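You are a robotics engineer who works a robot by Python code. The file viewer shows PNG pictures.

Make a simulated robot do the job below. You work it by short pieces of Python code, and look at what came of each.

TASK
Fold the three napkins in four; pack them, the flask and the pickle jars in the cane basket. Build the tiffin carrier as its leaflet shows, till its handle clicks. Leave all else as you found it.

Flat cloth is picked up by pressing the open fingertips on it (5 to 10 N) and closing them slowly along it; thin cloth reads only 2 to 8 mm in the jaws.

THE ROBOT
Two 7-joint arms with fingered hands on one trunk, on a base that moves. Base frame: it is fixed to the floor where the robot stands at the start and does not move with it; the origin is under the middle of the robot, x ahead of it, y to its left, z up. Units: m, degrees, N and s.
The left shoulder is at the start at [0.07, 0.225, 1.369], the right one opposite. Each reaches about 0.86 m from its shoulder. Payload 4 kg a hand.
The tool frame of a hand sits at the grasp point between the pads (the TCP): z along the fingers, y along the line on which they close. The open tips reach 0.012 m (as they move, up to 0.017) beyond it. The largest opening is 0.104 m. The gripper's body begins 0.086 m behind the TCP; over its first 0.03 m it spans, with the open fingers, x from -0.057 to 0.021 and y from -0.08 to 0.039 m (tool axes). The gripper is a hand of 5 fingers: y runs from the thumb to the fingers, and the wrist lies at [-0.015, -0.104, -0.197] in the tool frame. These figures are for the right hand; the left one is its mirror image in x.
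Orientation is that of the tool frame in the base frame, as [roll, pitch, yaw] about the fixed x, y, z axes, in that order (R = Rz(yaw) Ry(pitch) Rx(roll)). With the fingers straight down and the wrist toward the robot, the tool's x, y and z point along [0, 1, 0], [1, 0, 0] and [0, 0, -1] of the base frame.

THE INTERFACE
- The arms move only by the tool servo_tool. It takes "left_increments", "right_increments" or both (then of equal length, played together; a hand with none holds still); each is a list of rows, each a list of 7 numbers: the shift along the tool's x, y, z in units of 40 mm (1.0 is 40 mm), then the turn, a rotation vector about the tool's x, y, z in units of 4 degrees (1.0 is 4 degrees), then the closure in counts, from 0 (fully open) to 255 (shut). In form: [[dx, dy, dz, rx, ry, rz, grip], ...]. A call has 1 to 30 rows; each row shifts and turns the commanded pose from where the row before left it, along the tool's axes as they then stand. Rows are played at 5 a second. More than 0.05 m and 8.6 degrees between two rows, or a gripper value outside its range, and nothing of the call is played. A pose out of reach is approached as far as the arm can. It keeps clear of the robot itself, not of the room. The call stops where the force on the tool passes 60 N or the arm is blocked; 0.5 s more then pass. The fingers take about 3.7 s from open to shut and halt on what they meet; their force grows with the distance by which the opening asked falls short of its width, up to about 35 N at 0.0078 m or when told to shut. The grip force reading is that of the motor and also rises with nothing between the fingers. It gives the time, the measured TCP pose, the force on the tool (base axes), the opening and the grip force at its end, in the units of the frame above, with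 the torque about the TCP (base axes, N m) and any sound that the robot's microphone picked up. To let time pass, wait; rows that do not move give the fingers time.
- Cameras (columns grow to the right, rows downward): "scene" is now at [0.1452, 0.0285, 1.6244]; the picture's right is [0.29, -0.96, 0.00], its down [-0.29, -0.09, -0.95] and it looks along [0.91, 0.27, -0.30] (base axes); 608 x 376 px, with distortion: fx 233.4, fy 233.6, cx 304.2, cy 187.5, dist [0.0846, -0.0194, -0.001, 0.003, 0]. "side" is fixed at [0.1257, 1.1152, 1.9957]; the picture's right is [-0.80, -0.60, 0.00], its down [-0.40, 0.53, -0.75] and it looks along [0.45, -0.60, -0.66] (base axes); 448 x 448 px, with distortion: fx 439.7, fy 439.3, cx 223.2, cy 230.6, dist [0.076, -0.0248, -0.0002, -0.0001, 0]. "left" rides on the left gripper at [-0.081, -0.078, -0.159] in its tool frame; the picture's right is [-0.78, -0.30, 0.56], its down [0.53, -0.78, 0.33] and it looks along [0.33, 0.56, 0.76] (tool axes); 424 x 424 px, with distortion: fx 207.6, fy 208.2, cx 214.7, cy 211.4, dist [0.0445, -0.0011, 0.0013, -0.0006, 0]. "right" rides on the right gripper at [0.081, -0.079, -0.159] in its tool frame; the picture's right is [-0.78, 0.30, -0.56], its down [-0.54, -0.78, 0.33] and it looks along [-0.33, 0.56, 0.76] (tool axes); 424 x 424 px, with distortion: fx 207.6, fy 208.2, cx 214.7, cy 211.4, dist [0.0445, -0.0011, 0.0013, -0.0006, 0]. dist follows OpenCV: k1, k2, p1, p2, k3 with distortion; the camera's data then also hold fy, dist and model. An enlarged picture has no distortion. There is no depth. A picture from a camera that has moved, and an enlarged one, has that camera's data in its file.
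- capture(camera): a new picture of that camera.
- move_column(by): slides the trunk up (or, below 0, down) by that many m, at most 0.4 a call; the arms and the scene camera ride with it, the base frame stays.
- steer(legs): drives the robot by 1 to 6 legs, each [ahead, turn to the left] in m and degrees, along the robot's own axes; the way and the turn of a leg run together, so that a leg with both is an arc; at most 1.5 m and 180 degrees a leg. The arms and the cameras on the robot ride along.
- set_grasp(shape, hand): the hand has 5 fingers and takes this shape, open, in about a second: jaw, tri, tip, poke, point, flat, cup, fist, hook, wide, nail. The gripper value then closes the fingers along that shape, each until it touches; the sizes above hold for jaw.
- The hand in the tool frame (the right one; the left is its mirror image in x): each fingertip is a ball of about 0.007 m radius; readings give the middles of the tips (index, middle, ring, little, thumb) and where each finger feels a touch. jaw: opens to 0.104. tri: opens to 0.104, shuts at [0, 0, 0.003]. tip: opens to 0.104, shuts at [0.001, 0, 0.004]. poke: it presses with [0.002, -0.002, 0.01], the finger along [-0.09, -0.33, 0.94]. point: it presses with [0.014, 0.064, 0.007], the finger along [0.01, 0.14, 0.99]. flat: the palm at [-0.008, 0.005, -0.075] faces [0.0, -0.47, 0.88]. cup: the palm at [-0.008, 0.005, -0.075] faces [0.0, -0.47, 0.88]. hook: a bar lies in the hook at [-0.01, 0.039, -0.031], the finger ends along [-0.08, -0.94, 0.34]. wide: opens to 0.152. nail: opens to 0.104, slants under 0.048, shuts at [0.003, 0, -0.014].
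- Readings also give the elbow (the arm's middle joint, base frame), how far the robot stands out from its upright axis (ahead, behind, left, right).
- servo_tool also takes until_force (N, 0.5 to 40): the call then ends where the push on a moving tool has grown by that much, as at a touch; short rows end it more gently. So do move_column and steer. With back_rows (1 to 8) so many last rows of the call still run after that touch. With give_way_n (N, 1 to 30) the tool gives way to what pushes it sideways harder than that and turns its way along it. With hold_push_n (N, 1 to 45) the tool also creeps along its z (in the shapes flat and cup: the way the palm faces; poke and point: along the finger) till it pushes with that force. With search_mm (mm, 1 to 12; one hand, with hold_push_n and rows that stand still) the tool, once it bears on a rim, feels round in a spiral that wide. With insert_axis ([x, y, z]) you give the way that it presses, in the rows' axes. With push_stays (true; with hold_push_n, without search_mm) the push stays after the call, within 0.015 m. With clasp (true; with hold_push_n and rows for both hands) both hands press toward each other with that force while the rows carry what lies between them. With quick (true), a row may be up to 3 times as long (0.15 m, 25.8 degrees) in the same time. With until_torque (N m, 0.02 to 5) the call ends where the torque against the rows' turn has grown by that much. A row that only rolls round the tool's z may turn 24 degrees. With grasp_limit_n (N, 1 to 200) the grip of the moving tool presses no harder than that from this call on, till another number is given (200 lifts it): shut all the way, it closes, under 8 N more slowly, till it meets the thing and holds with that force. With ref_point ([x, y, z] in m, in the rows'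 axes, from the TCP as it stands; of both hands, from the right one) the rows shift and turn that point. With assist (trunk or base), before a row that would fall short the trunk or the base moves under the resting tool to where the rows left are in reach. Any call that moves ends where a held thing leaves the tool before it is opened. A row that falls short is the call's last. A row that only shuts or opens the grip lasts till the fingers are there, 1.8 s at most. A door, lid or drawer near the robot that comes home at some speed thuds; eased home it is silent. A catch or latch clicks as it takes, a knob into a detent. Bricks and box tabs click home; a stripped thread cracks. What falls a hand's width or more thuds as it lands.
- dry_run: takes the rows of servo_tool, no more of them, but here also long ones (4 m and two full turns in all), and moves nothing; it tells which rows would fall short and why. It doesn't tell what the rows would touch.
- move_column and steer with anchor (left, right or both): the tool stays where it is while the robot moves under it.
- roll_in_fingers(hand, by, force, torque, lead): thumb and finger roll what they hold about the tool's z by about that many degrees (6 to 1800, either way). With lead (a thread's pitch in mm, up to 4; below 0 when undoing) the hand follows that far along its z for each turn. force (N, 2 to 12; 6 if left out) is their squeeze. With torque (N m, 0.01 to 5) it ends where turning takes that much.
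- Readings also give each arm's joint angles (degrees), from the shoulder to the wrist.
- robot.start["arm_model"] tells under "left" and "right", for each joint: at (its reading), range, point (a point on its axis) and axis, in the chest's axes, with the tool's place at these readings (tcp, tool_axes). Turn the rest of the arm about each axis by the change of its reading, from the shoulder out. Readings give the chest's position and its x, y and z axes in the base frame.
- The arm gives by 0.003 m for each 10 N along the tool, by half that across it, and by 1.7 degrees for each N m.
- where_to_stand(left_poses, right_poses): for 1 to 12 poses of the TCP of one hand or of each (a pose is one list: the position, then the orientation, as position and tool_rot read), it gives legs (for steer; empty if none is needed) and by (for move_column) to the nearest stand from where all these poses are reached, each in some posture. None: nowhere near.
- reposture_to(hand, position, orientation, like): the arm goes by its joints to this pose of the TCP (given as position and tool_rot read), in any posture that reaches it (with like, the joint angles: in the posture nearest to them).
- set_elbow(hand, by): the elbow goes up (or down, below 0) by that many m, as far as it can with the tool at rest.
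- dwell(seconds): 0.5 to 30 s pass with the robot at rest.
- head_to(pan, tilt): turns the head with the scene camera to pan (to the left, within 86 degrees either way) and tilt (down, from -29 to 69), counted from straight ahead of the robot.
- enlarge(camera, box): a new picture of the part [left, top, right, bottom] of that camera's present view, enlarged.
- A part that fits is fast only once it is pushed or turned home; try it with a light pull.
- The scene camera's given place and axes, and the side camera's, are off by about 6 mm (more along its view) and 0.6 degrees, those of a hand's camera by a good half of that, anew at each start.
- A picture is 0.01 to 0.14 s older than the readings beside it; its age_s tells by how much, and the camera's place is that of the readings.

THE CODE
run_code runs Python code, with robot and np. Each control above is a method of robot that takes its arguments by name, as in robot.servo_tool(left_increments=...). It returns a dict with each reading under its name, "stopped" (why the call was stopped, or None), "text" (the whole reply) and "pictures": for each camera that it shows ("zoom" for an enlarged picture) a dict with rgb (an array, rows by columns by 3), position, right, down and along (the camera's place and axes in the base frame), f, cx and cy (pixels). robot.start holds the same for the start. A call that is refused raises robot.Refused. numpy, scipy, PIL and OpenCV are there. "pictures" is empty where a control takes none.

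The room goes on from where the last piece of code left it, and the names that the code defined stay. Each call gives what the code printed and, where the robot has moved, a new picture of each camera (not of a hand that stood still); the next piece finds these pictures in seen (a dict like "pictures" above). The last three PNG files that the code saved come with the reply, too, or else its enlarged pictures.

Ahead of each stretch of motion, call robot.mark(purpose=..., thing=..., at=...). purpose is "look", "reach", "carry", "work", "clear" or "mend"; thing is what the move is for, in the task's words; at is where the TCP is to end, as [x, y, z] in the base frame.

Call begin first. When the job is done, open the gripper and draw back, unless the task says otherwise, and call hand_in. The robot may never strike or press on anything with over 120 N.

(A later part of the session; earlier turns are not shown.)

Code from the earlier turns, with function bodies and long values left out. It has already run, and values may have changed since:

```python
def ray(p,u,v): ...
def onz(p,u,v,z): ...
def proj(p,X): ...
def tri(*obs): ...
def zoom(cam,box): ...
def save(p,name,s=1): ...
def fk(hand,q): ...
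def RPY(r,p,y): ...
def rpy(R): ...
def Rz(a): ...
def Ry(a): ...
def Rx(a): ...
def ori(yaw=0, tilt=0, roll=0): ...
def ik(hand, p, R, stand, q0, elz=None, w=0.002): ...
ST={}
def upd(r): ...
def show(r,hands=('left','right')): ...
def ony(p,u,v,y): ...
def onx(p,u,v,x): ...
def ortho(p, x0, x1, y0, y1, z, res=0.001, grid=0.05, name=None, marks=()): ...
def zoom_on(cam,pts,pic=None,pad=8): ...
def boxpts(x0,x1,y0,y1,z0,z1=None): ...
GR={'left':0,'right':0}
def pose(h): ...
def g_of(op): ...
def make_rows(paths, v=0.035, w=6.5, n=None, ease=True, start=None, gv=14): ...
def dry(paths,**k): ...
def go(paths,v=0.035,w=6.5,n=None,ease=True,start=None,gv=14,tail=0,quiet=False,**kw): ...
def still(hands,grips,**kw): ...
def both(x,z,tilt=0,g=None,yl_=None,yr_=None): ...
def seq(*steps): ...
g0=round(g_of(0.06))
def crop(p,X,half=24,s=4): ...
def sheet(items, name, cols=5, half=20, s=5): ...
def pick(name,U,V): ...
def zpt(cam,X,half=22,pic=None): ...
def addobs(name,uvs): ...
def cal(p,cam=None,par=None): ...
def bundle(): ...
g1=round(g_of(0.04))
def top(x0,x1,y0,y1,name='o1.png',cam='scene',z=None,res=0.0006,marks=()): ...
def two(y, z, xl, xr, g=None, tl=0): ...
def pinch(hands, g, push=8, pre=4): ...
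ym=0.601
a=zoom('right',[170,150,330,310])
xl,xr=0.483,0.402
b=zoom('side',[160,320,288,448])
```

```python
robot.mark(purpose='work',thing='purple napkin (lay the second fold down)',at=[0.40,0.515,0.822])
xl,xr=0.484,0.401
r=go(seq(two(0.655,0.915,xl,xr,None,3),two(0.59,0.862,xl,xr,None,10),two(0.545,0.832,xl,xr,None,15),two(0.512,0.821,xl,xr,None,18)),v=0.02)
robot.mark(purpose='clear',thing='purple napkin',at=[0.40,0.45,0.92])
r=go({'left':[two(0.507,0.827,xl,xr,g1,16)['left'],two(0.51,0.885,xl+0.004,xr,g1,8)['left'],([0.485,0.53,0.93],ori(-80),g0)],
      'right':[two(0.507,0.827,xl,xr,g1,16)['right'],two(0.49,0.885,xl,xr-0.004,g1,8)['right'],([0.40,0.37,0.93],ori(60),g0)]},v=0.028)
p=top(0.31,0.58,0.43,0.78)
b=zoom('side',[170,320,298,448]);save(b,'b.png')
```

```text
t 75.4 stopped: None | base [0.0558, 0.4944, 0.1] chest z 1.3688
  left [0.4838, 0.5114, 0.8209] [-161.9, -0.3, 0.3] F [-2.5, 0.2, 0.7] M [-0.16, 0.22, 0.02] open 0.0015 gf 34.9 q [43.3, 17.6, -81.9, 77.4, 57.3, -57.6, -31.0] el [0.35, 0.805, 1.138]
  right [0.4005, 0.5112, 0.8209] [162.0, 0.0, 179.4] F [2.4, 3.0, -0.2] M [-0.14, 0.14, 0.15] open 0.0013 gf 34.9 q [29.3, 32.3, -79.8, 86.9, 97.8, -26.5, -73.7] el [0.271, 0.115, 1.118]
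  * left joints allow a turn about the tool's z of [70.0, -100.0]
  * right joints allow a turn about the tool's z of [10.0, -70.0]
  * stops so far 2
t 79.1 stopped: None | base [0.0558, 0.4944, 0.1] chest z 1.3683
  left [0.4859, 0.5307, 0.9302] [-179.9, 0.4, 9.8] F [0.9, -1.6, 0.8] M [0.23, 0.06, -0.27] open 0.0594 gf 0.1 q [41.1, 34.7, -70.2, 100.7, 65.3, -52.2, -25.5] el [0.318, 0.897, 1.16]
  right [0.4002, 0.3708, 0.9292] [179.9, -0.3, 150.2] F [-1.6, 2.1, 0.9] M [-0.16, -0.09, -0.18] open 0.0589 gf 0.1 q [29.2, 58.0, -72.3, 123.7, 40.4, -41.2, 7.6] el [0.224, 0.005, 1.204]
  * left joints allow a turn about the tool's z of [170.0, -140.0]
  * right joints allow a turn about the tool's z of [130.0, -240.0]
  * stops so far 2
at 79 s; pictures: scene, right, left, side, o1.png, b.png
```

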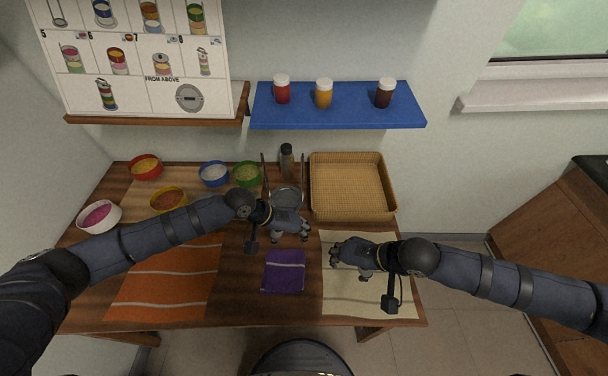

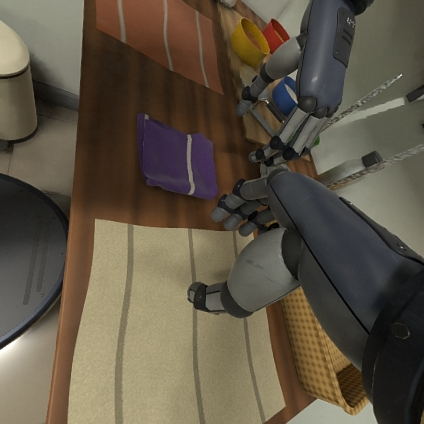

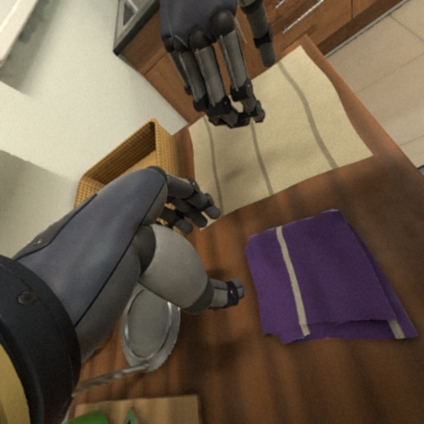

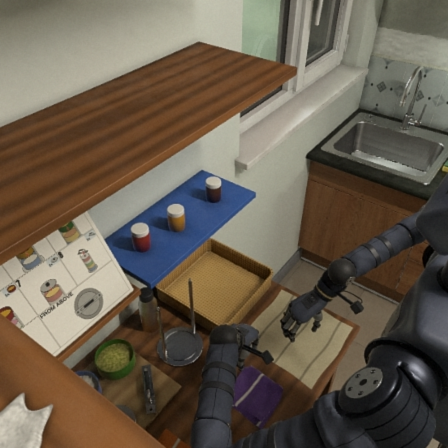

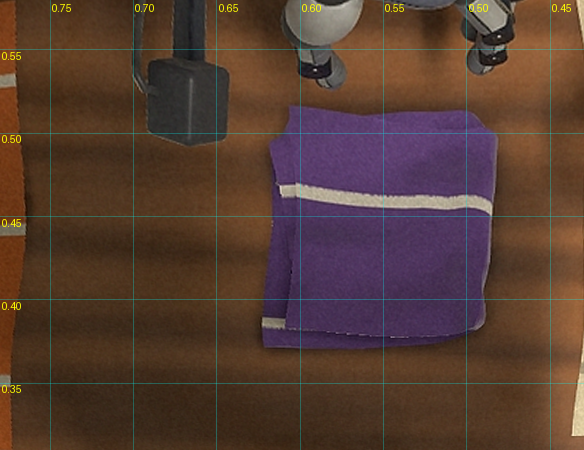

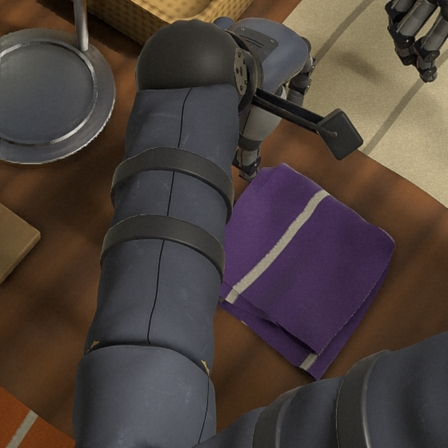

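```python
print(ST['clock'],ST['left_position'],ST['right_position'],GR)
a=zoom('left',[235,195,424,360]);save(a,'a.png',1.3)
b=zoom('right',[120,100,230,210]);save(b,'b.png',1.3)
xc=0.450;yl,yr=0.410,0.178
dry(seq(both(0.45,0.89,0,g0),both(xc,0.812),both(0.47,0.93),both(0.56,0.945,10),both(0.49,0.855,20),both(0.397,0.823,26)))
```

```text
79.1 [0.4859, 0.5307, 0.9302] [0.4002, 0.3708, 0.9292] {'left': 107.0, 'right': 107.0}
29 rows: every row is in reach
left fingertips at the last pose, as now bent (base frame): [[0.433, 0.404, 0.836], [0.433, 0.421, 0.836], [0.432, 0.438, 0.84], [0.429, 0.453, 0.851], [0.365, 0.409, 0.803]]
right fingertips at the last pose, as now bent (base frame): [[0.433, 0.183, 0.836], [0.433, 0.166, 0.836], [0.432, 0.149, 0.84], [0.429, 0.136, 0.852], [0.365, 0.177, 0.804]]
at 79 s; pictures: scene, side, a.png, b.png
```

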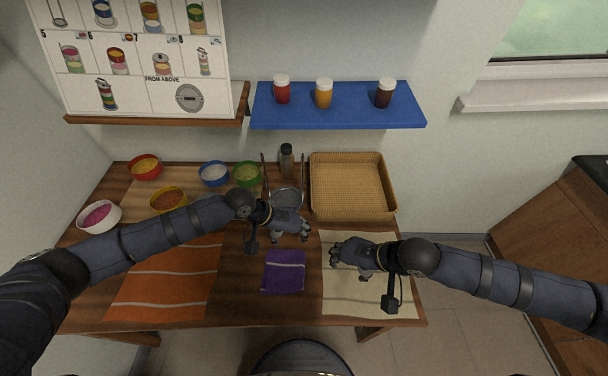

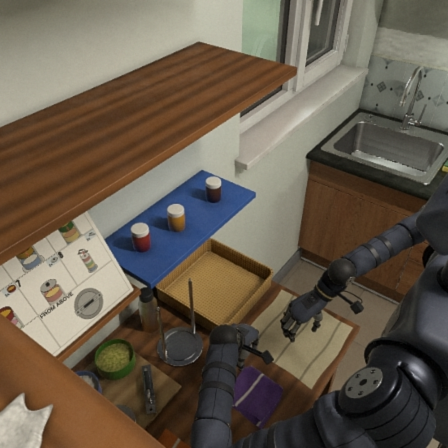

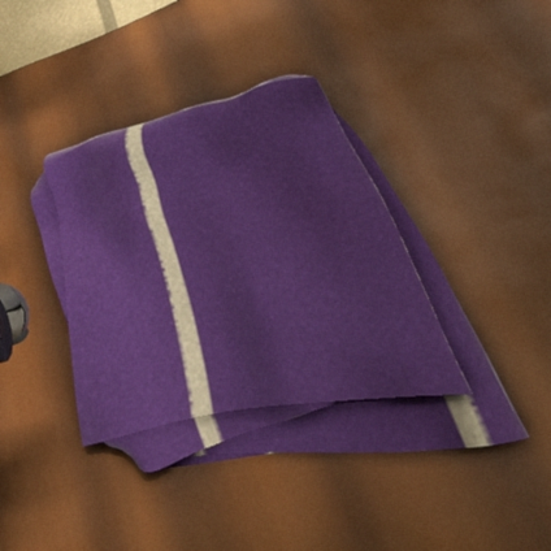

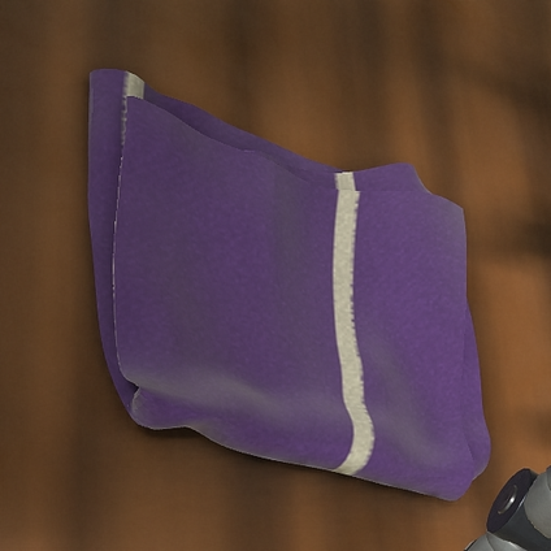

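```python
xc=0.447;yl,yr=0.409,0.180
robot.mark(purpose='reach',thing='cream napkin',at=[xc,yr,0.815])
r=go({'left':[([0.46,0.44,0.89],ori(-20),g0),([xc,yl,0.845],ori(0),g0),([xc,yl,0.817],ori(0),g0)],
      'right':[([0.435,0.20,0.89],ori(12),g0),([xc,yr,0.845],ori(0),g0),([xc,yr,0.817],ori(0),g0)]})
robot.mark(purpose='work',thing='cream napkin (pinch the centre line)',at=[xc,yr,0.812])
r=pinch(('left','right'),g0,push=7)
```

```text
t 82.9 stopped: None | base [0.0558, 0.4944, 0.1] chest z 1.3689
  left [0.4476, 0.408, 0.8165] [179.9, 0.0, 89.9] F [0.7, 0.5, 0.9] M [-0.19, 0.24, 0.05] open 0.0594 gf 0.1 q [11.4, -1.5, -64.0, 80.9, -24.8, -72.0, 69.6] el [0.201, 0.698, 1.048]
  right [0.4479, 0.1797, 0.8173] [-179.7, -0.1, 90.0] F [-1.1, -0.1, -0.2] M [0.05, 0.07, -0.01] open 0.0589 gf 0.0 q [0.7, 58.5, -49.1, 103.0, 0.8, -38.0, 69.3] el [0.141, 0.001, 1.184]
  * left joints allow a turn about the tool's z of [160.0, -10.0]
  * right joints allow a turn about the tool's z of [230.0, -30.0]
  * stops so far 2
touch [([0.4479, 0.4079, 0.8119], [1.3, 0.3, 6.7]), ([0.4484, 0.1795, 0.812], [0.0, 1.1, 8.6])]
   stopped in row 2 (right hand): the held thing left the tool; the commanded pose is now the measured one [0.0197, 0.0371]
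   stopped in row 1 (right hand): the held thing left the tool; the commanded pose is now the measured one [0.0133, 0.0279]
   stopped in row 6 (left hand): the held thing left the tool; the commanded pose is now the measured one [0.0, 0.0085]
t 93.0 stopped: None | base [0.0558, 0.4944, 0.1] chest z 1.3689
  left [0.4506, 0.4069, 0.8121] [179.0, 0.4, 89.9] F [0.7, 0.7, 5.9] M [-0.1, 0.09, 0.06] open 0.0 gf 35.1 q [11.4, -1.9, -63.9, 79.3, -26.0, -70.3, 70.6] el [0.201, 0.696, 1.048]
  right [0.4515, 0.1797, 0.8114] [179.3, -0.1, 90.1] F [-0.6, 3.4, 6.4] M [-0.17, -0.17, 0.12] open 0.0041 gf 35.1 q [0.1, 57.2, -48.2, 101.1, -0.9, -36.3, 69.4] el [0.139, 0.005, 1.177]
  * left_mean force [0.3, 1.35, 6.99]
  * right_mean force [-0.35, 2.06, 6.38]
  * left joints allow a turn about the tool's z of [160.0, -10.0]
  * right joints allow a turn about the tool's z of [230.0, -40.0]
  * stops so far 2
[[[-0.0071, 0.0032, 0.0039], [0.0105, 0.0027, 0.0035], [0.0276, -0.0006, 0.0007], [0.0417, 0.0022, -0.0117], [0.0017, 0.0084, 0.0]], [[0.0081, 0.0105, 0.003], [-0.0124, 0.0061, 0.002], [-0.0277, 0.0046, 0.0011], [-0.0418, 0.0062, -0.0124], [0.001, 0.0016, -0.0011]]]
at 93 s; pictures: scene, right, left, side
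```

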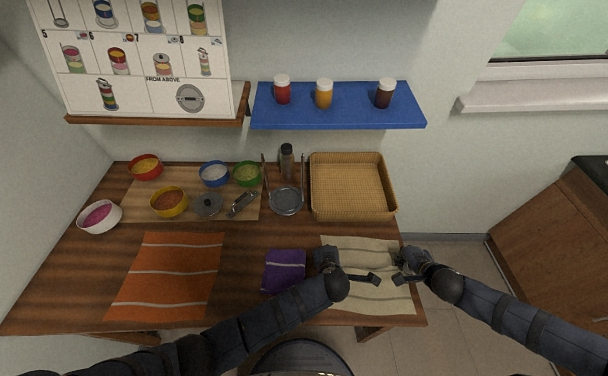

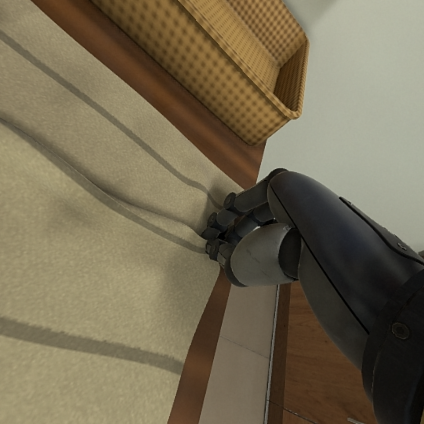

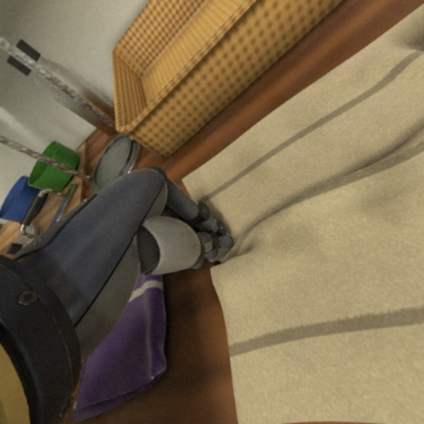

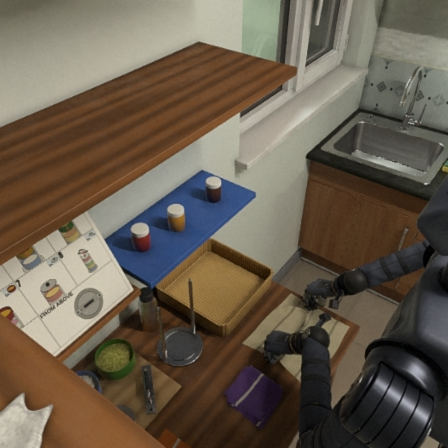

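```python
a=zoom('left',[170,185,290,305]);save(a,'a.png',1.3)
b=zoom('right',[150,180,270,300]);save(b,'b.png',1.3)
p=top(0.30,0.61,0.12,0.48)
```

```text
at 96 s; pictures: a.png, b.png, o1.png
```

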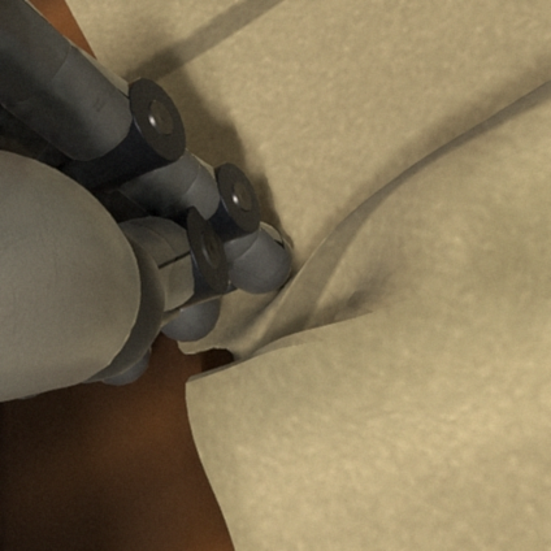

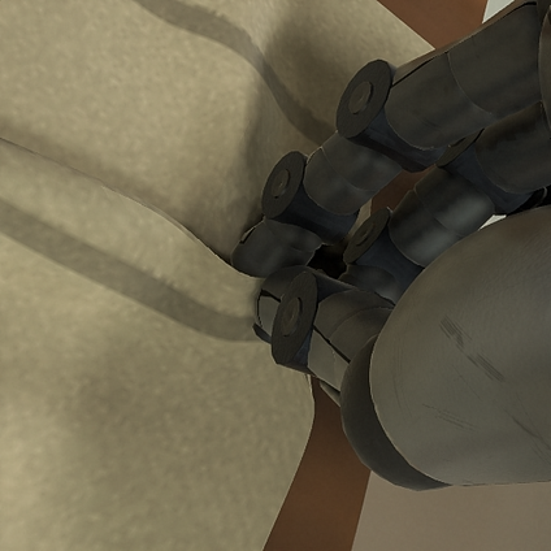

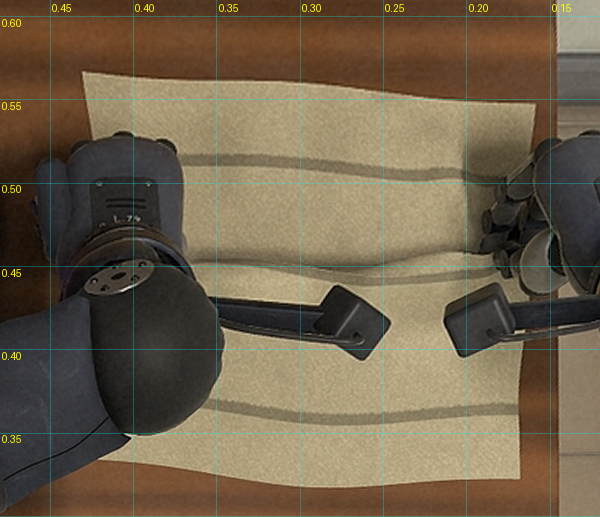

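```python
def pinch(hands,g,push=8,pre=4):
    if isinstance(hands,str): hands=(hands,)
    r=robot.servo_tool(**{h+'_increments':[[0]*6+[float(g)]]*pre for h in hands},hold_push_n=push);upd(r)
    for k in range(3):
        if all(np.dot(r[h+'_force'],-pose(h)[1][:,2])>0.6*push for h in hands): break
        r=robot.servo_tool(**{h+'_increments':[[0]*6+[float(g)]]*3 for h in hands},hold_push_n=push);upd(r)
    print('touch',[(r[h+'_position'],r[h+'_force']) for h in hands])
    for k in range(3):
        r=robot.servo_tool(**{h+'_increments':[[0]*6+[255.]]*3 for h in hands},hold_push_n=push);upd(r)
        if not r['stopped'] and all(r[h+'_finger_force']>25 for h in hands): break
        print('  ',r['stopped'],[r[h+'_opening'] for h in hands])
    for h in hands: GR[h]=255
    show(r,hands);print([r[h+'_fingertips'] for h in hands]);return r
robot.mark(purpose='mend',thing='cream napkin (pinch again with the left hand)',at=[0.444,0.406,0.812])
g2=round(g_of(0.05))
r=go({'left':[([0.453,0.407,0.838],ori(0),235),([0.446,0.406,0.840],ori(0),g2),([0.444,0.406,0.816],ori(0),g2)]},v=0.02)
r=pinch('left',g2,push=8)
a=zoom('left',[170,185,290,305])
```

```text
t 98.7 stopped: None | base [0.0558, 0.4944, 0.1] chest z 1.3684
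  left [0.443, 0.4061, 0.8133] [-179.9, -0.2, 89.9] F [0.1, -0.4, 1.4] M [0.01, 0.32, 0.1] open 0.0489 gf 0.0 q [11.9, -1.6, -65.3, 80.2, -24.5, -72.4, 70.8] el [0.203, 0.697, 1.048]
  * left joints allow a turn about the tool's z of [160.0, -10.0]
  * stops so far 2
touch [([0.4437, 0.4057, 0.8124], [-0.8, 1.0, 10.7])]
t 102.9 stopped: None | base [0.0558, 0.4944, 0.1] chest z 1.3684
  left [0.4434, 0.405, 0.8124] [-179.9, 0.0, 89.9] F [-1.7, -1.3, 7.5] M [0.03, 0.24, 0.11] open 0.0 gf 34.9 q [11.9, -1.8, -65.1, 79.8, -24.6, -72.0, 70.8] el [0.203, 0.696, 1.048]
  * left_mean force [-1.68, -1.84, 7.06]
  * right_mean force [0.89, 1.56, 7.22]
  * left joints allow a turn about the tool's z of [160.0, -10.0]
  * stops so far 2
[[[-0.0064, 0.0037, 0.0036], [0.0099, 0.0019, 0.0026], [0.0279, -0.0005, 0.0003], [0.0427, 0.0022, -0.0125], [0.0015, -0.007, 0.0023]]]
at 103 s; pictures: scene, left, side, 142_zoom.png
```

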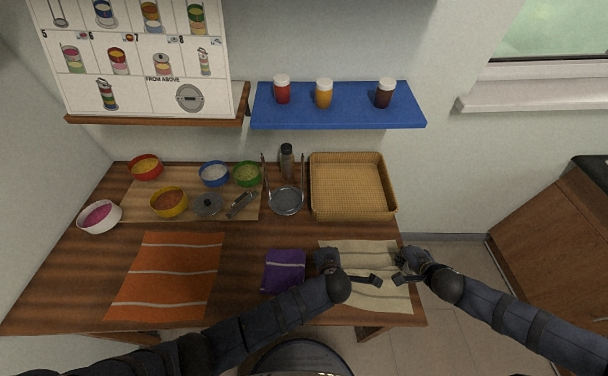

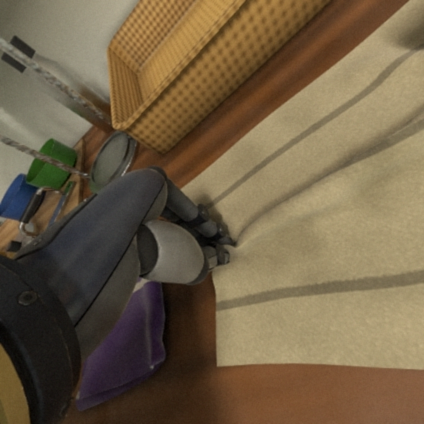

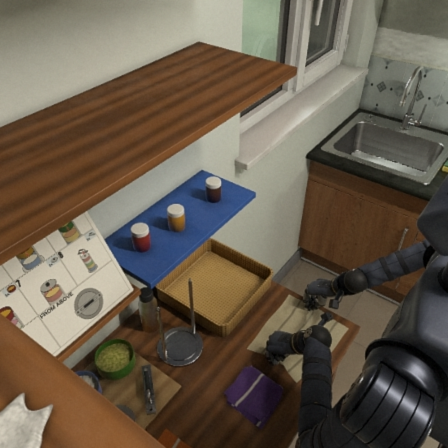

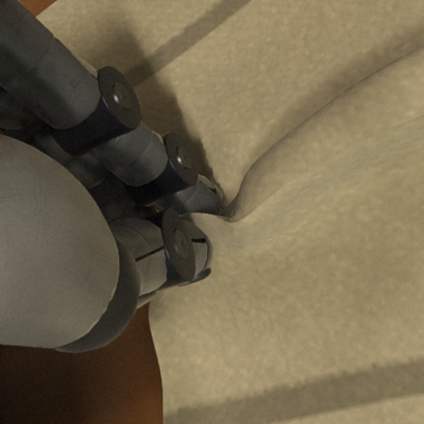

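```python
robot.mark(purpose='work',thing='cream napkin (first fold)',at=[0.56,yr,0.94])
yl,yr=0.406,0.179
r=go({'left':[([0.446,yl,0.87],ori(0))],'right':[([0.451,yr,0.872],ori(0))]},v=0.022)
```

```text
t 104.3 stopped: None | base [0.0558, 0.4944, 0.1] chest z 1.3683
  left [0.4468, 0.4071, 0.8664] [-179.8, -0.2, 89.9] F [-0.1, -0.3, -0.7] M [-0.01, 0.01, -0.19] open 0.0 gf 35.0 q [12.1, -1.2, -63.4, 90.1, -23.0, -80.5, 65.0] el [0.205, 0.699, 1.048]
  right [0.4501, 0.1787, 0.8681] [-179.6, 0.0, 90.0] F [-0.2, 0.4, -0.8] M [0.04, 0.02, -0.03] open 0.0031 gf 35.0 q [1.2, 64.6, -46.9, 112.2, 6.7, -42.8, 67.9] el [0.142, -0.017, 1.214]
  * left joints allow a turn about the tool's z of [180.0, -10.0]
  * right joints allow a turn about the tool's z of [100.0, -30.0]
  * stops so far 2
at 104 s; pictures: scene, right, left, side
```

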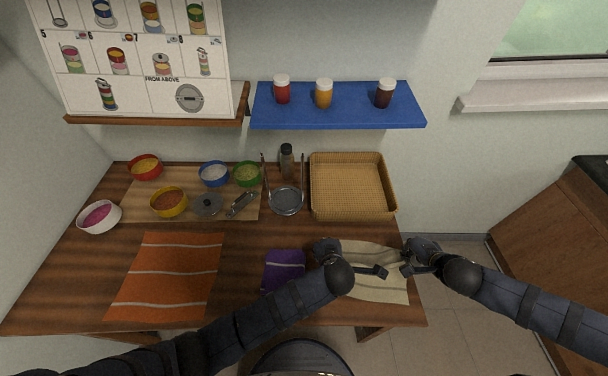

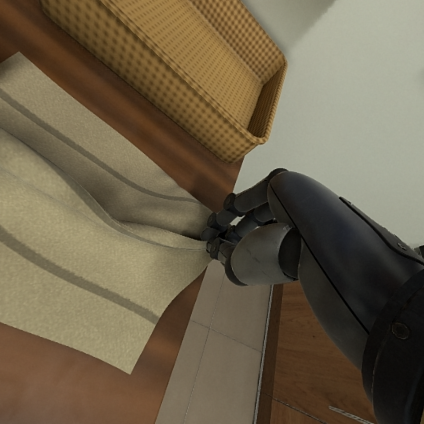

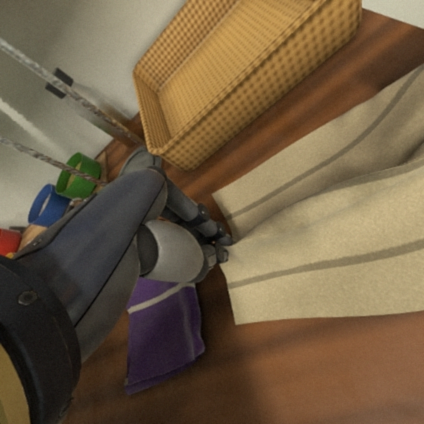

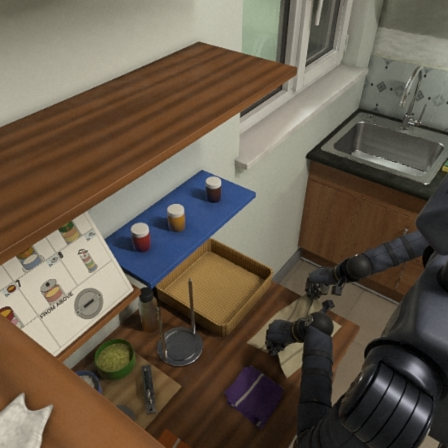

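```python
yl,yr=0.412,0.182
r=go(seq(both(0.47,0.932,3),both(0.535,0.95,8),both(0.572,0.946,10)),v=0.022,quiet=True)
if not r['stopped']:
    r=go(seq(both(0.543,0.915,12),both(0.48,0.862,19),both(0.435,0.833,24),both(0.400,0.823,26)),v=0.02)
if not r['stopped']:
    robot.mark(purpose='clear',thing='cream napkin',at=[0.42,0.17,0.92])
    r=go({'left':[([0.395,yl,0.829],ori(0,24),g1),([0.398,yl+0.003,0.875],ori(-8,15),g1),([0.44,0.43,0.92],ori(-40,0),g0)],
      'right':[([0.395,yr,0.829],ori(0,24),g1),([0.398,yr-0.003,0.875],ori(8,15),g1),([0.41,0.175,0.92],ori(40,0),g0)]},v=0.025)
p=top(0.31,0.58,0.12,0.48)
```

```text
t 110.8 stopped: None | base [0.0558, 0.4944, 0.1] chest z 1.3689
  left [0.3992, 0.4118, 0.823] [154.1, 0.0, 90.0] F [0.9, 1.7, 1.7] M [-0.04, 0.5, -0.37] open 0.0 gf 34.4 q [5.7, 2.7, -80.9, 79.4, -58.7, -75.4, 96.5] el [0.163, 0.72, 1.04]
  right [0.3999, 0.1819, 0.8223] [153.8, 0.0, 90.2] F [0.3, -0.9, -0.1] M [0.09, 0.0, 0.21] open 0.0029 gf 34.9 q [-36.1, 35.1, -12.9, 100.7, -82.4, -18.0, 114.8] el [-0.019, 0.089, 1.137]
  * left joints allow a turn about the tool's z of [140.0, -20.0]
  * right joints allow a turn about the tool's z of [110.0, -80.0]
  * stops so far 2
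t 114.7 stopped: None | base [0.0558, 0.4944, 0.1] chest z 1.369
  left [0.4396, 0.4305, 0.9205] [179.9, -0.2, 50.0] F [0.1, -0.9, 1.0] M [-0.02, 0.02, -0.05] open 0.0581 gf 0.1 q [28.1, 17.7, -72.8, 107.8, 9.8, -68.5, 38.7] el [0.284, 0.807, 1.089]
  right [0.4109, 0.1749, 0.9199] [179.9, 0.1, 130.0] F [1.6, 0.9, -1.8] M [0.13, 0.21, 0.24] open 0.0594 gf 0.1 q [21.7, 83.1, -69.9, 115.6, 52.0, -14.9, 7.3] el [0.154, -0.051, 1.317]
  * left joints allow a turn about the tool's z of [220.0, -70.0]
  * right joints allow a turn about the tool's z of [0.0, 0.0]
  * stops so far 2
at 115 s; pictures: scene, right, left, side, o1.png
```

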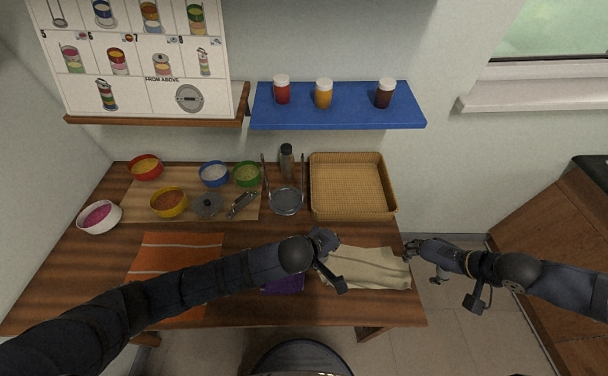

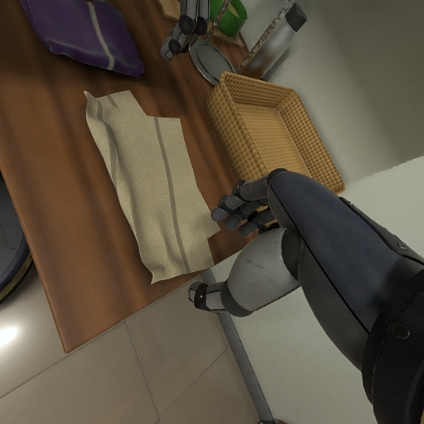

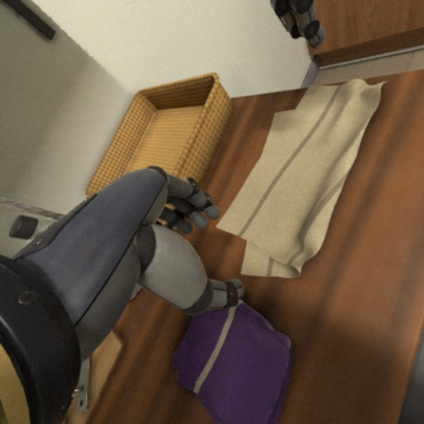

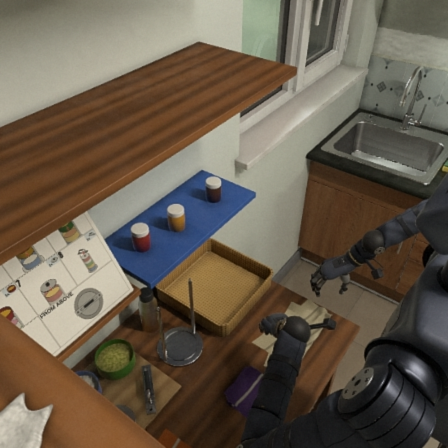

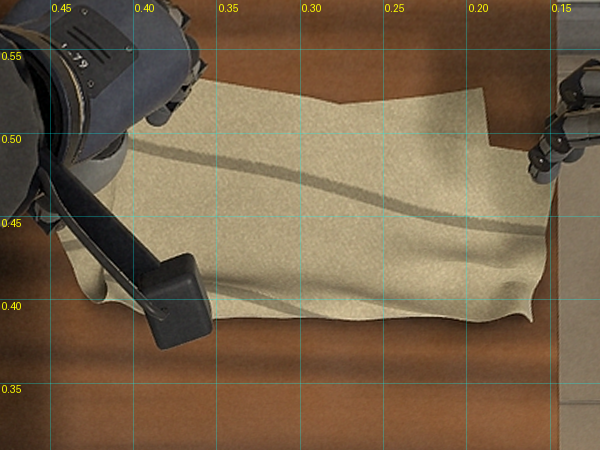

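```python
p1=top(0.35,0.58,0.12,0.48,name='o1.png',cam='right',res=0.0005)
p2=top(0.35,0.58,0.12,0.48,name='o2.png',cam='left',res=0.0005)
```

```text
at 115 s; pictures: o1.png, o2.png
```

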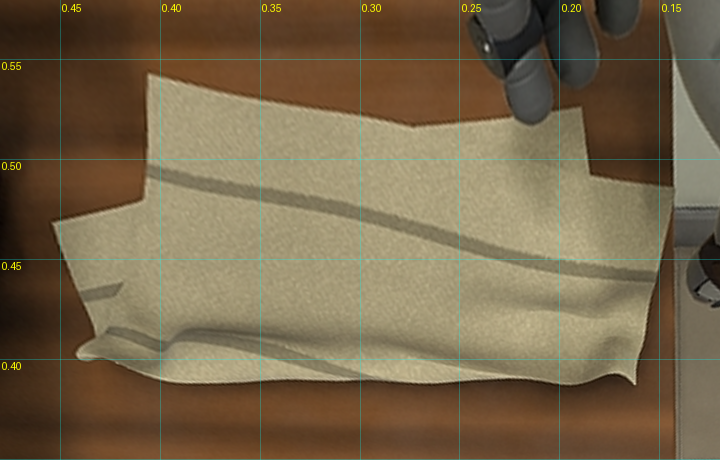

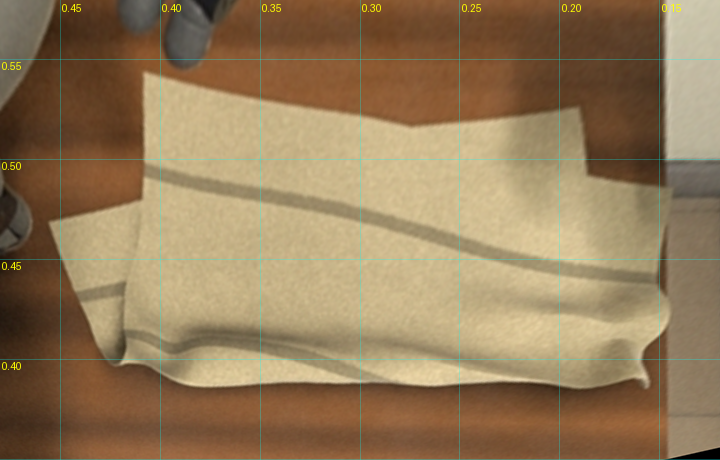

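```python
g3=round(g_of(0.028))
pl,pr=[0.517,0.390],[0.464,0.163]
pth={'left':[([0.505,0.398,0.875],ori(-18),g3),([*pl,0.84],ori(-12),g3),([*pl,0.816],ori(-12),g3)],
     'right':[([0.455,0.165,0.875],ori(-2),g3),([*pr,0.84],ori(-12),g3),([*pr,0.816],ori(-12),g3)]}
yl,yr=0.412,0.180
ext=seq(both(0.50,0.95),both(0.57,1.05),both(0.42,0.90),both(0.51,0.82))
dry({h:pth[h]+ext[h] for h in pth})
robot.mark(purpose='mend',thing='cream napkin (take the top corners to fold it straight)',at=[*pr,0.812])
r=go(pth)
r=pinch(('left','right'),g3,push=7)
a=zoom('left',[160,175,290,305]);b=zoom('right',[140,175,270,305])
```

```text
28 rows: every row is in reach
left fingertips at the last pose, as now bent (base frame): [[0.547, 0.405, 0.816], [0.547, 0.422, 0.816], [0.548, 0.439, 0.82], [0.55, 0.454, 0.832], [0.473, 0.411, 0.817]]
right fingertips at the last pose, as now bent (base frame): [[0.546, 0.186, 0.816], [0.546, 0.169, 0.816], [0.547, 0.152, 0.82], [0.549, 0.137, 0.832], [0.472, 0.18, 0.817]]
t 117.5 stopped: None | base [0.0558, 0.4944, 0.1] chest z 1.3691
  left [0.5167, 0.3893, 0.8156] [179.8, 0.0, 77.7] F [-0.4, -0.5, 0.7] M [0.23, 0.1, 0.08] open 0.0286 gf 0.1 q [25.6, -1.6, -69.2, 69.9, -9.4, -60.9, 62.5] el [0.276, 0.696, 1.075]
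  right [0.4632, 0.1632, 0.8161] [-179.7, 0.2, 78.0] F [0.4, 1.8, -1.0] M [-0.08, -0.04, -0.01] open 0.0301 gf 0.2 q [2.8, 56.3, -49.0, 101.4, -0.3, -45.7, 78.2] el [0.148, 0.008, 1.175]
  * left joints allow a turn about the tool's z of [60.0, -10.0]
  * right joints allow a turn about the tool's z of [210.0, -40.0]
  * stops so far 2
touch [([0.517, 0.3891, 0.8122], [-0.3, 0.7, 7.0]), ([0.4642, 0.1633, 0.811], [0.8, 1.0, 4.9])]
t 124.4 stopped: None | base [0.0558, 0.4944, 0.1] chest z 1.3691
  left [0.5168, 0.389, 0.8126] [179.5, 0.2, 77.7] F [-0.1, -0.3, 7.0] M [-0.01, 0.07, -0.04] open 0.0 gf 35.1 q [25.4, -1.9, -69.1, 68.9, -9.8, -59.9, 62.8] el [0.275, 0.694, 1.075]
  right [0.464, 0.165, 0.8107] [180.0, -0.1, 78.1] F [-0.2, 2.2, 5.6] M [-0.07, -0.2, 0.09] open 0.0 gf 34.8 q [2.7, 55.3, -48.8, 99.9, -1.1, -44.7, 78.2] el [0.148, 0.012, 1.17]
  * left_mean force [-0.18, -0.33, 7.0]
  * right_mean force [-0.24, 2.26, 5.63]
  * left joints allow a turn about the tool's z of [60.0, -10.0]
  * right joints allow a turn about the tool's z of [210.0, -40.0]
  * stops so far 2
[[[-0.0073, 0.0052, 0.0052], [0.0109, -0.0015, 0.0028], [0.0279, -0.0002, 0.0011], [0.0433, 0.0017, -0.0119], [0.0009, -0.006, 0.003]], [[0.0063, -0.0012, 0.0013], [-0.012, -0.0005, 0.0013], [-0.028, -0.0003, 0.0001], [-0.0419, 0.0019, -0.0128], [-0.0015, 0.0086, -0.0032]]]
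at 124 s; pictures: scene, right, left, side, 160_zoom.png, 161_zoom.png
```

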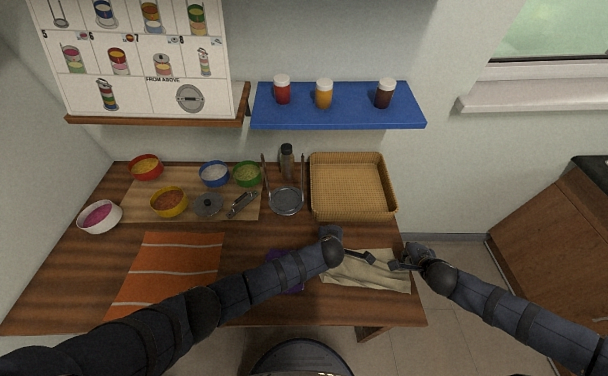

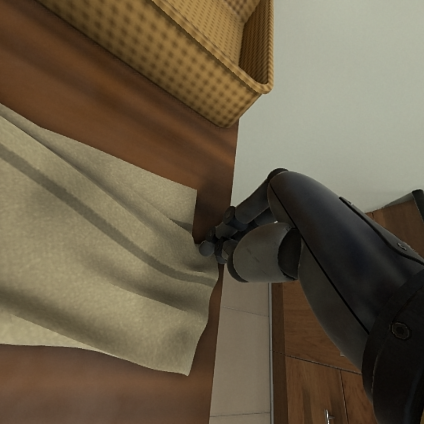

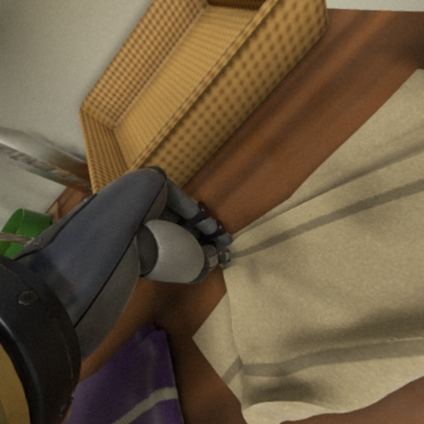

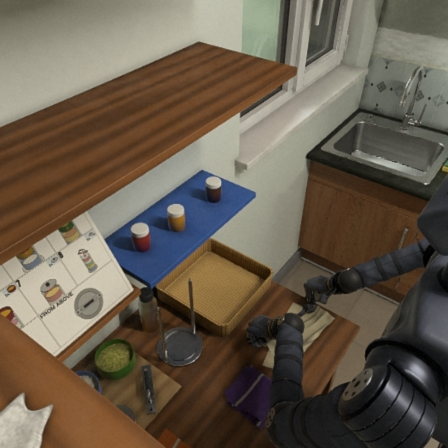

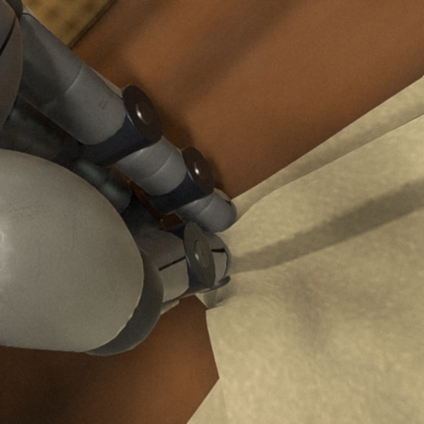

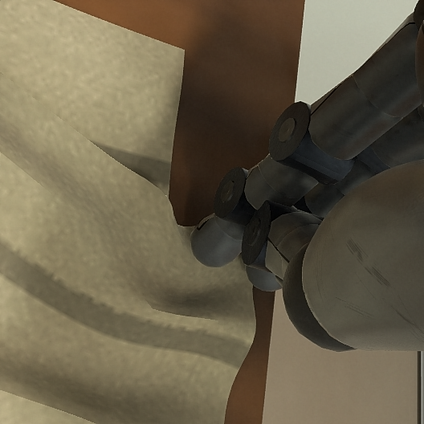

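```python
p1=top(0.37,0.55,0.12,0.30,name='o1.png',cam='right',res=0.0003)
p2=top(0.37,0.55,0.12,0.30,name='o2.png',cam='scene',res=0.0003)
```

```text
at 127 s; pictures: o1.png, o2.png
```

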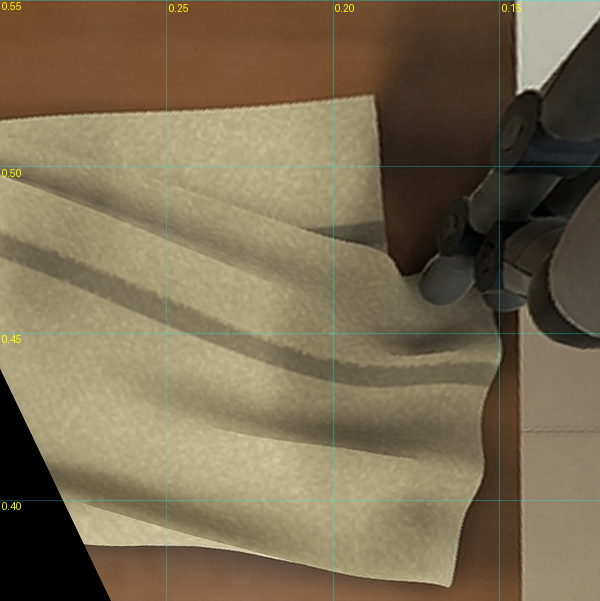

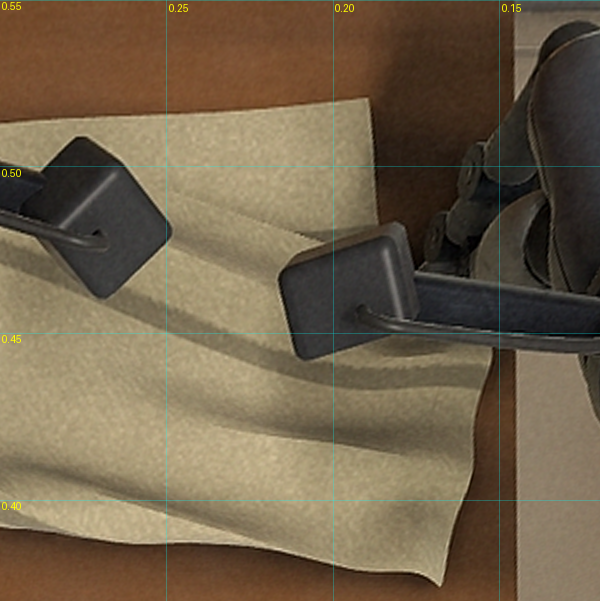

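```python
robot.mark(purpose='mend',thing='cream napkin (pinch the right corner again)',at=[0.447,0.166,0.812])
r=go({'right':[([0.466,0.165,0.834],ori(-12,1),240),([0.450,0.166,0.836],ori(-10,3),g3),([0.447,0.166,0.816],ori(-10,3),g3)]},v=0.02,quiet=True)
r=pinch('right',g3,push=8)
b=zoom('right',[140,175,270,305])
```

```text
touch [([0.4451, 0.1637, 0.8134], [-1.4, 0.5, 6.7])]
t 135.9 stopped: None | base [0.0558, 0.4944, 0.1] chest z 1.3691
  right [0.4458, 0.165, 0.8118] [177.2, 0.2, 79.6] F [0.8, 2.9, 3.8] M [-0.36, 0.11, -0.14] open 0.0 gf 35.3 q [-3.0, 56.2, -46.5, 102.4, -9.2, -43.3, 82.5] el [0.129, 0.008, 1.173]
  * left_mean force [-1.66, 0.73, 10.01]
  * right_mean force [0.73, 2.87, 3.63]
  * right joints allow a turn about the tool's z of [230.0, -320.0]
  * stops so far 2
[[[0.0063, -0.0011, 0.0026], [-0.0113, -0.0012, 0.0035], [-0.0261, -0.0003, -0.0001], [-0.0425, 0.002, -0.0122], [-0.0008, 0.0034, 0.001]]]
at 136 s; pictures: scene, right, side, 170_zoom.png
```

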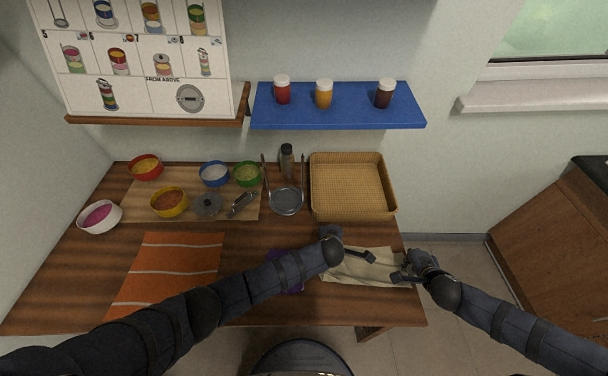

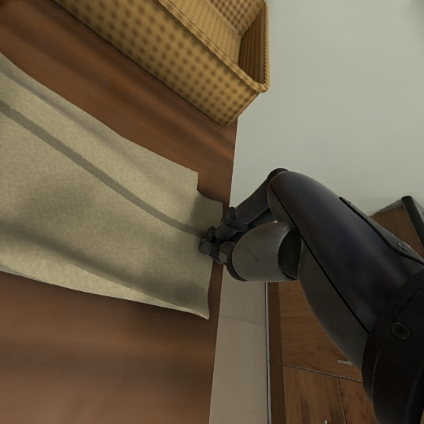

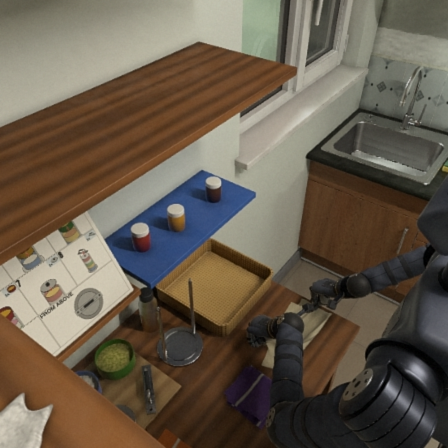

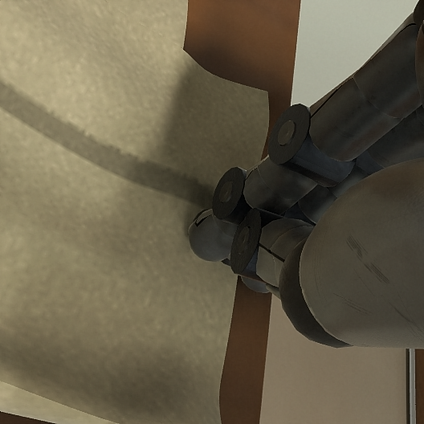

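```python
p1=top(0.37,0.55,0.12,0.30,name='o1.png',cam='right',res=0.0004)
robot.mark(purpose='mend',thing='cream napkin (pinch the right corner again)',at=[0.466,0.167,0.812])
g4=round(g_of(0.04))
r=go({'right':[([0.447,0.166,0.834],ori(-10,2),240),([0.463,0.167,0.837],ori(-8,1.4),g4),([0.466,0.167,0.817],ori(-8,1.4),g4)]},v=0.02,quiet=True)
r=robot.servo_tool(right_increments=[[0]*6+[float(g4)]]*5,hold_push_n=10);show(r,('right',));print(r['right_fingertips'])
b=zoom('right',[150,185,260,295]);save(b,'b.png',1.3)
```

```text
t 142.6 stopped: None | base [0.0558, 0.4944, 0.1] chest z 1.3692
  right [0.4668, 0.1669, 0.8131] [178.9, -0.1, 82.1] F [-2.5, 1.4, 11.0] M [-0.1, 0.01, -0.04] open 0.0396 gf 0.1 q [2.1, 55.7, -48.0, 99.7, -1.4, -41.3, 75.0] el [0.146, 0.01, 1.172]
  * left_mean force [-0.67, 0.0, 9.18]
  * right_mean force [-2.4, 1.56, 8.53]
  * right joints allow a turn about the tool's z of [210.0, -40.0]
  * stops so far 2
[[0.0064, 0.0275, 0.0032], [-0.011, 0.027, 0.004], [-0.028, 0.0271, 0.0011], [-0.0421, 0.0294, -0.0129], [-0.0009, -0.0275, 0.0027]]
at 143 s; pictures: scene, right, side, o1.png, b.png
```

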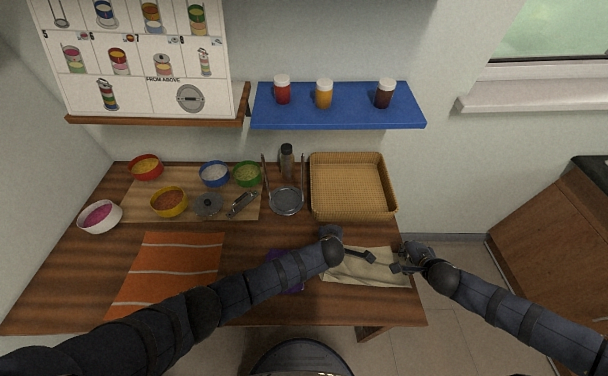

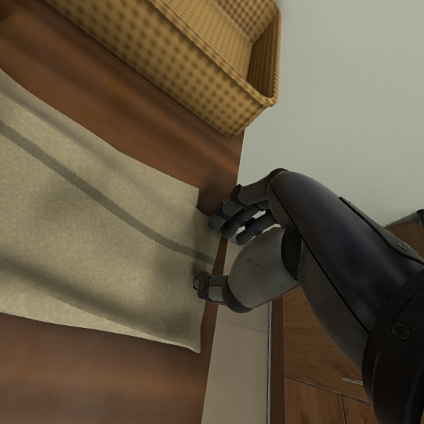

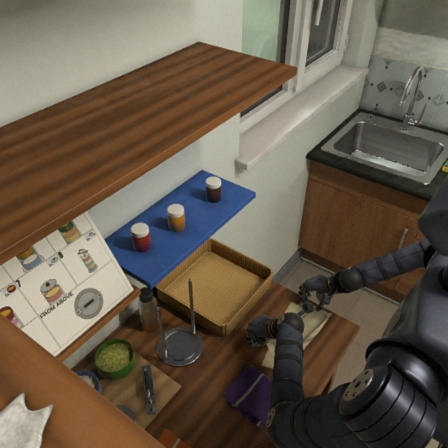

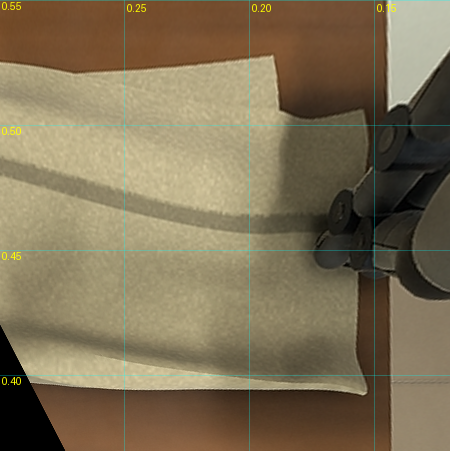

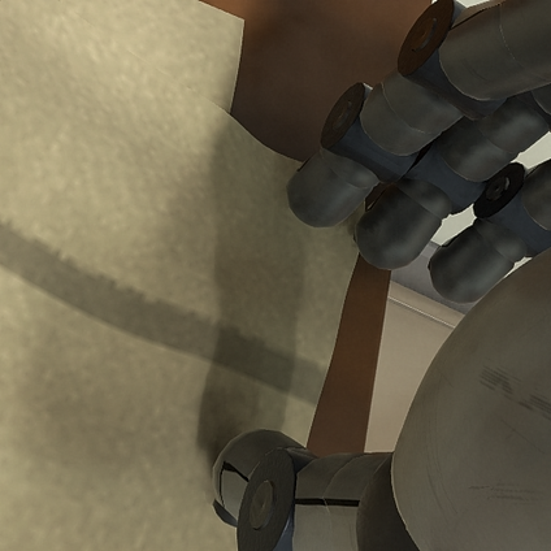

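```python
r=still('right',[255]*3,hold_push_n=10);print(r['right_fingertips'])
b=zoom('right',[150,185,260,295])
```

```text
t 145.2 stopped: None | base [0.0558, 0.4944, 0.1] chest z 1.3692
  right [0.467, 0.1672, 0.8113] [178.4, -0.2, 82.1] F [-3.9, 1.3, 8.5] M [-0.1, -0.43, -0.02] open 0.0 gf 35.1 q [1.5, 55.3, -47.7, 99.3, -2.6, -40.8, 75.7] el [0.145, 0.012, 1.17]
  * left_mean force [-0.68, -0.11, 8.93]
  * right_mean force [-2.91, 1.79, 7.21]
  * right joints allow a turn about the tool's z of [210.0, -40.0]
  * stops so far 2
[[0.0062, 0.0003, 0.0028], [-0.0109, -0.0017, 0.0034], [-0.0285, -0.0007, 0.0001], [-0.0421, 0.0014, -0.0128], [-0.0001, -0.0094, 0.0015]]
at 145 s; pictures: scene, right, side, 179_zoom.png
```

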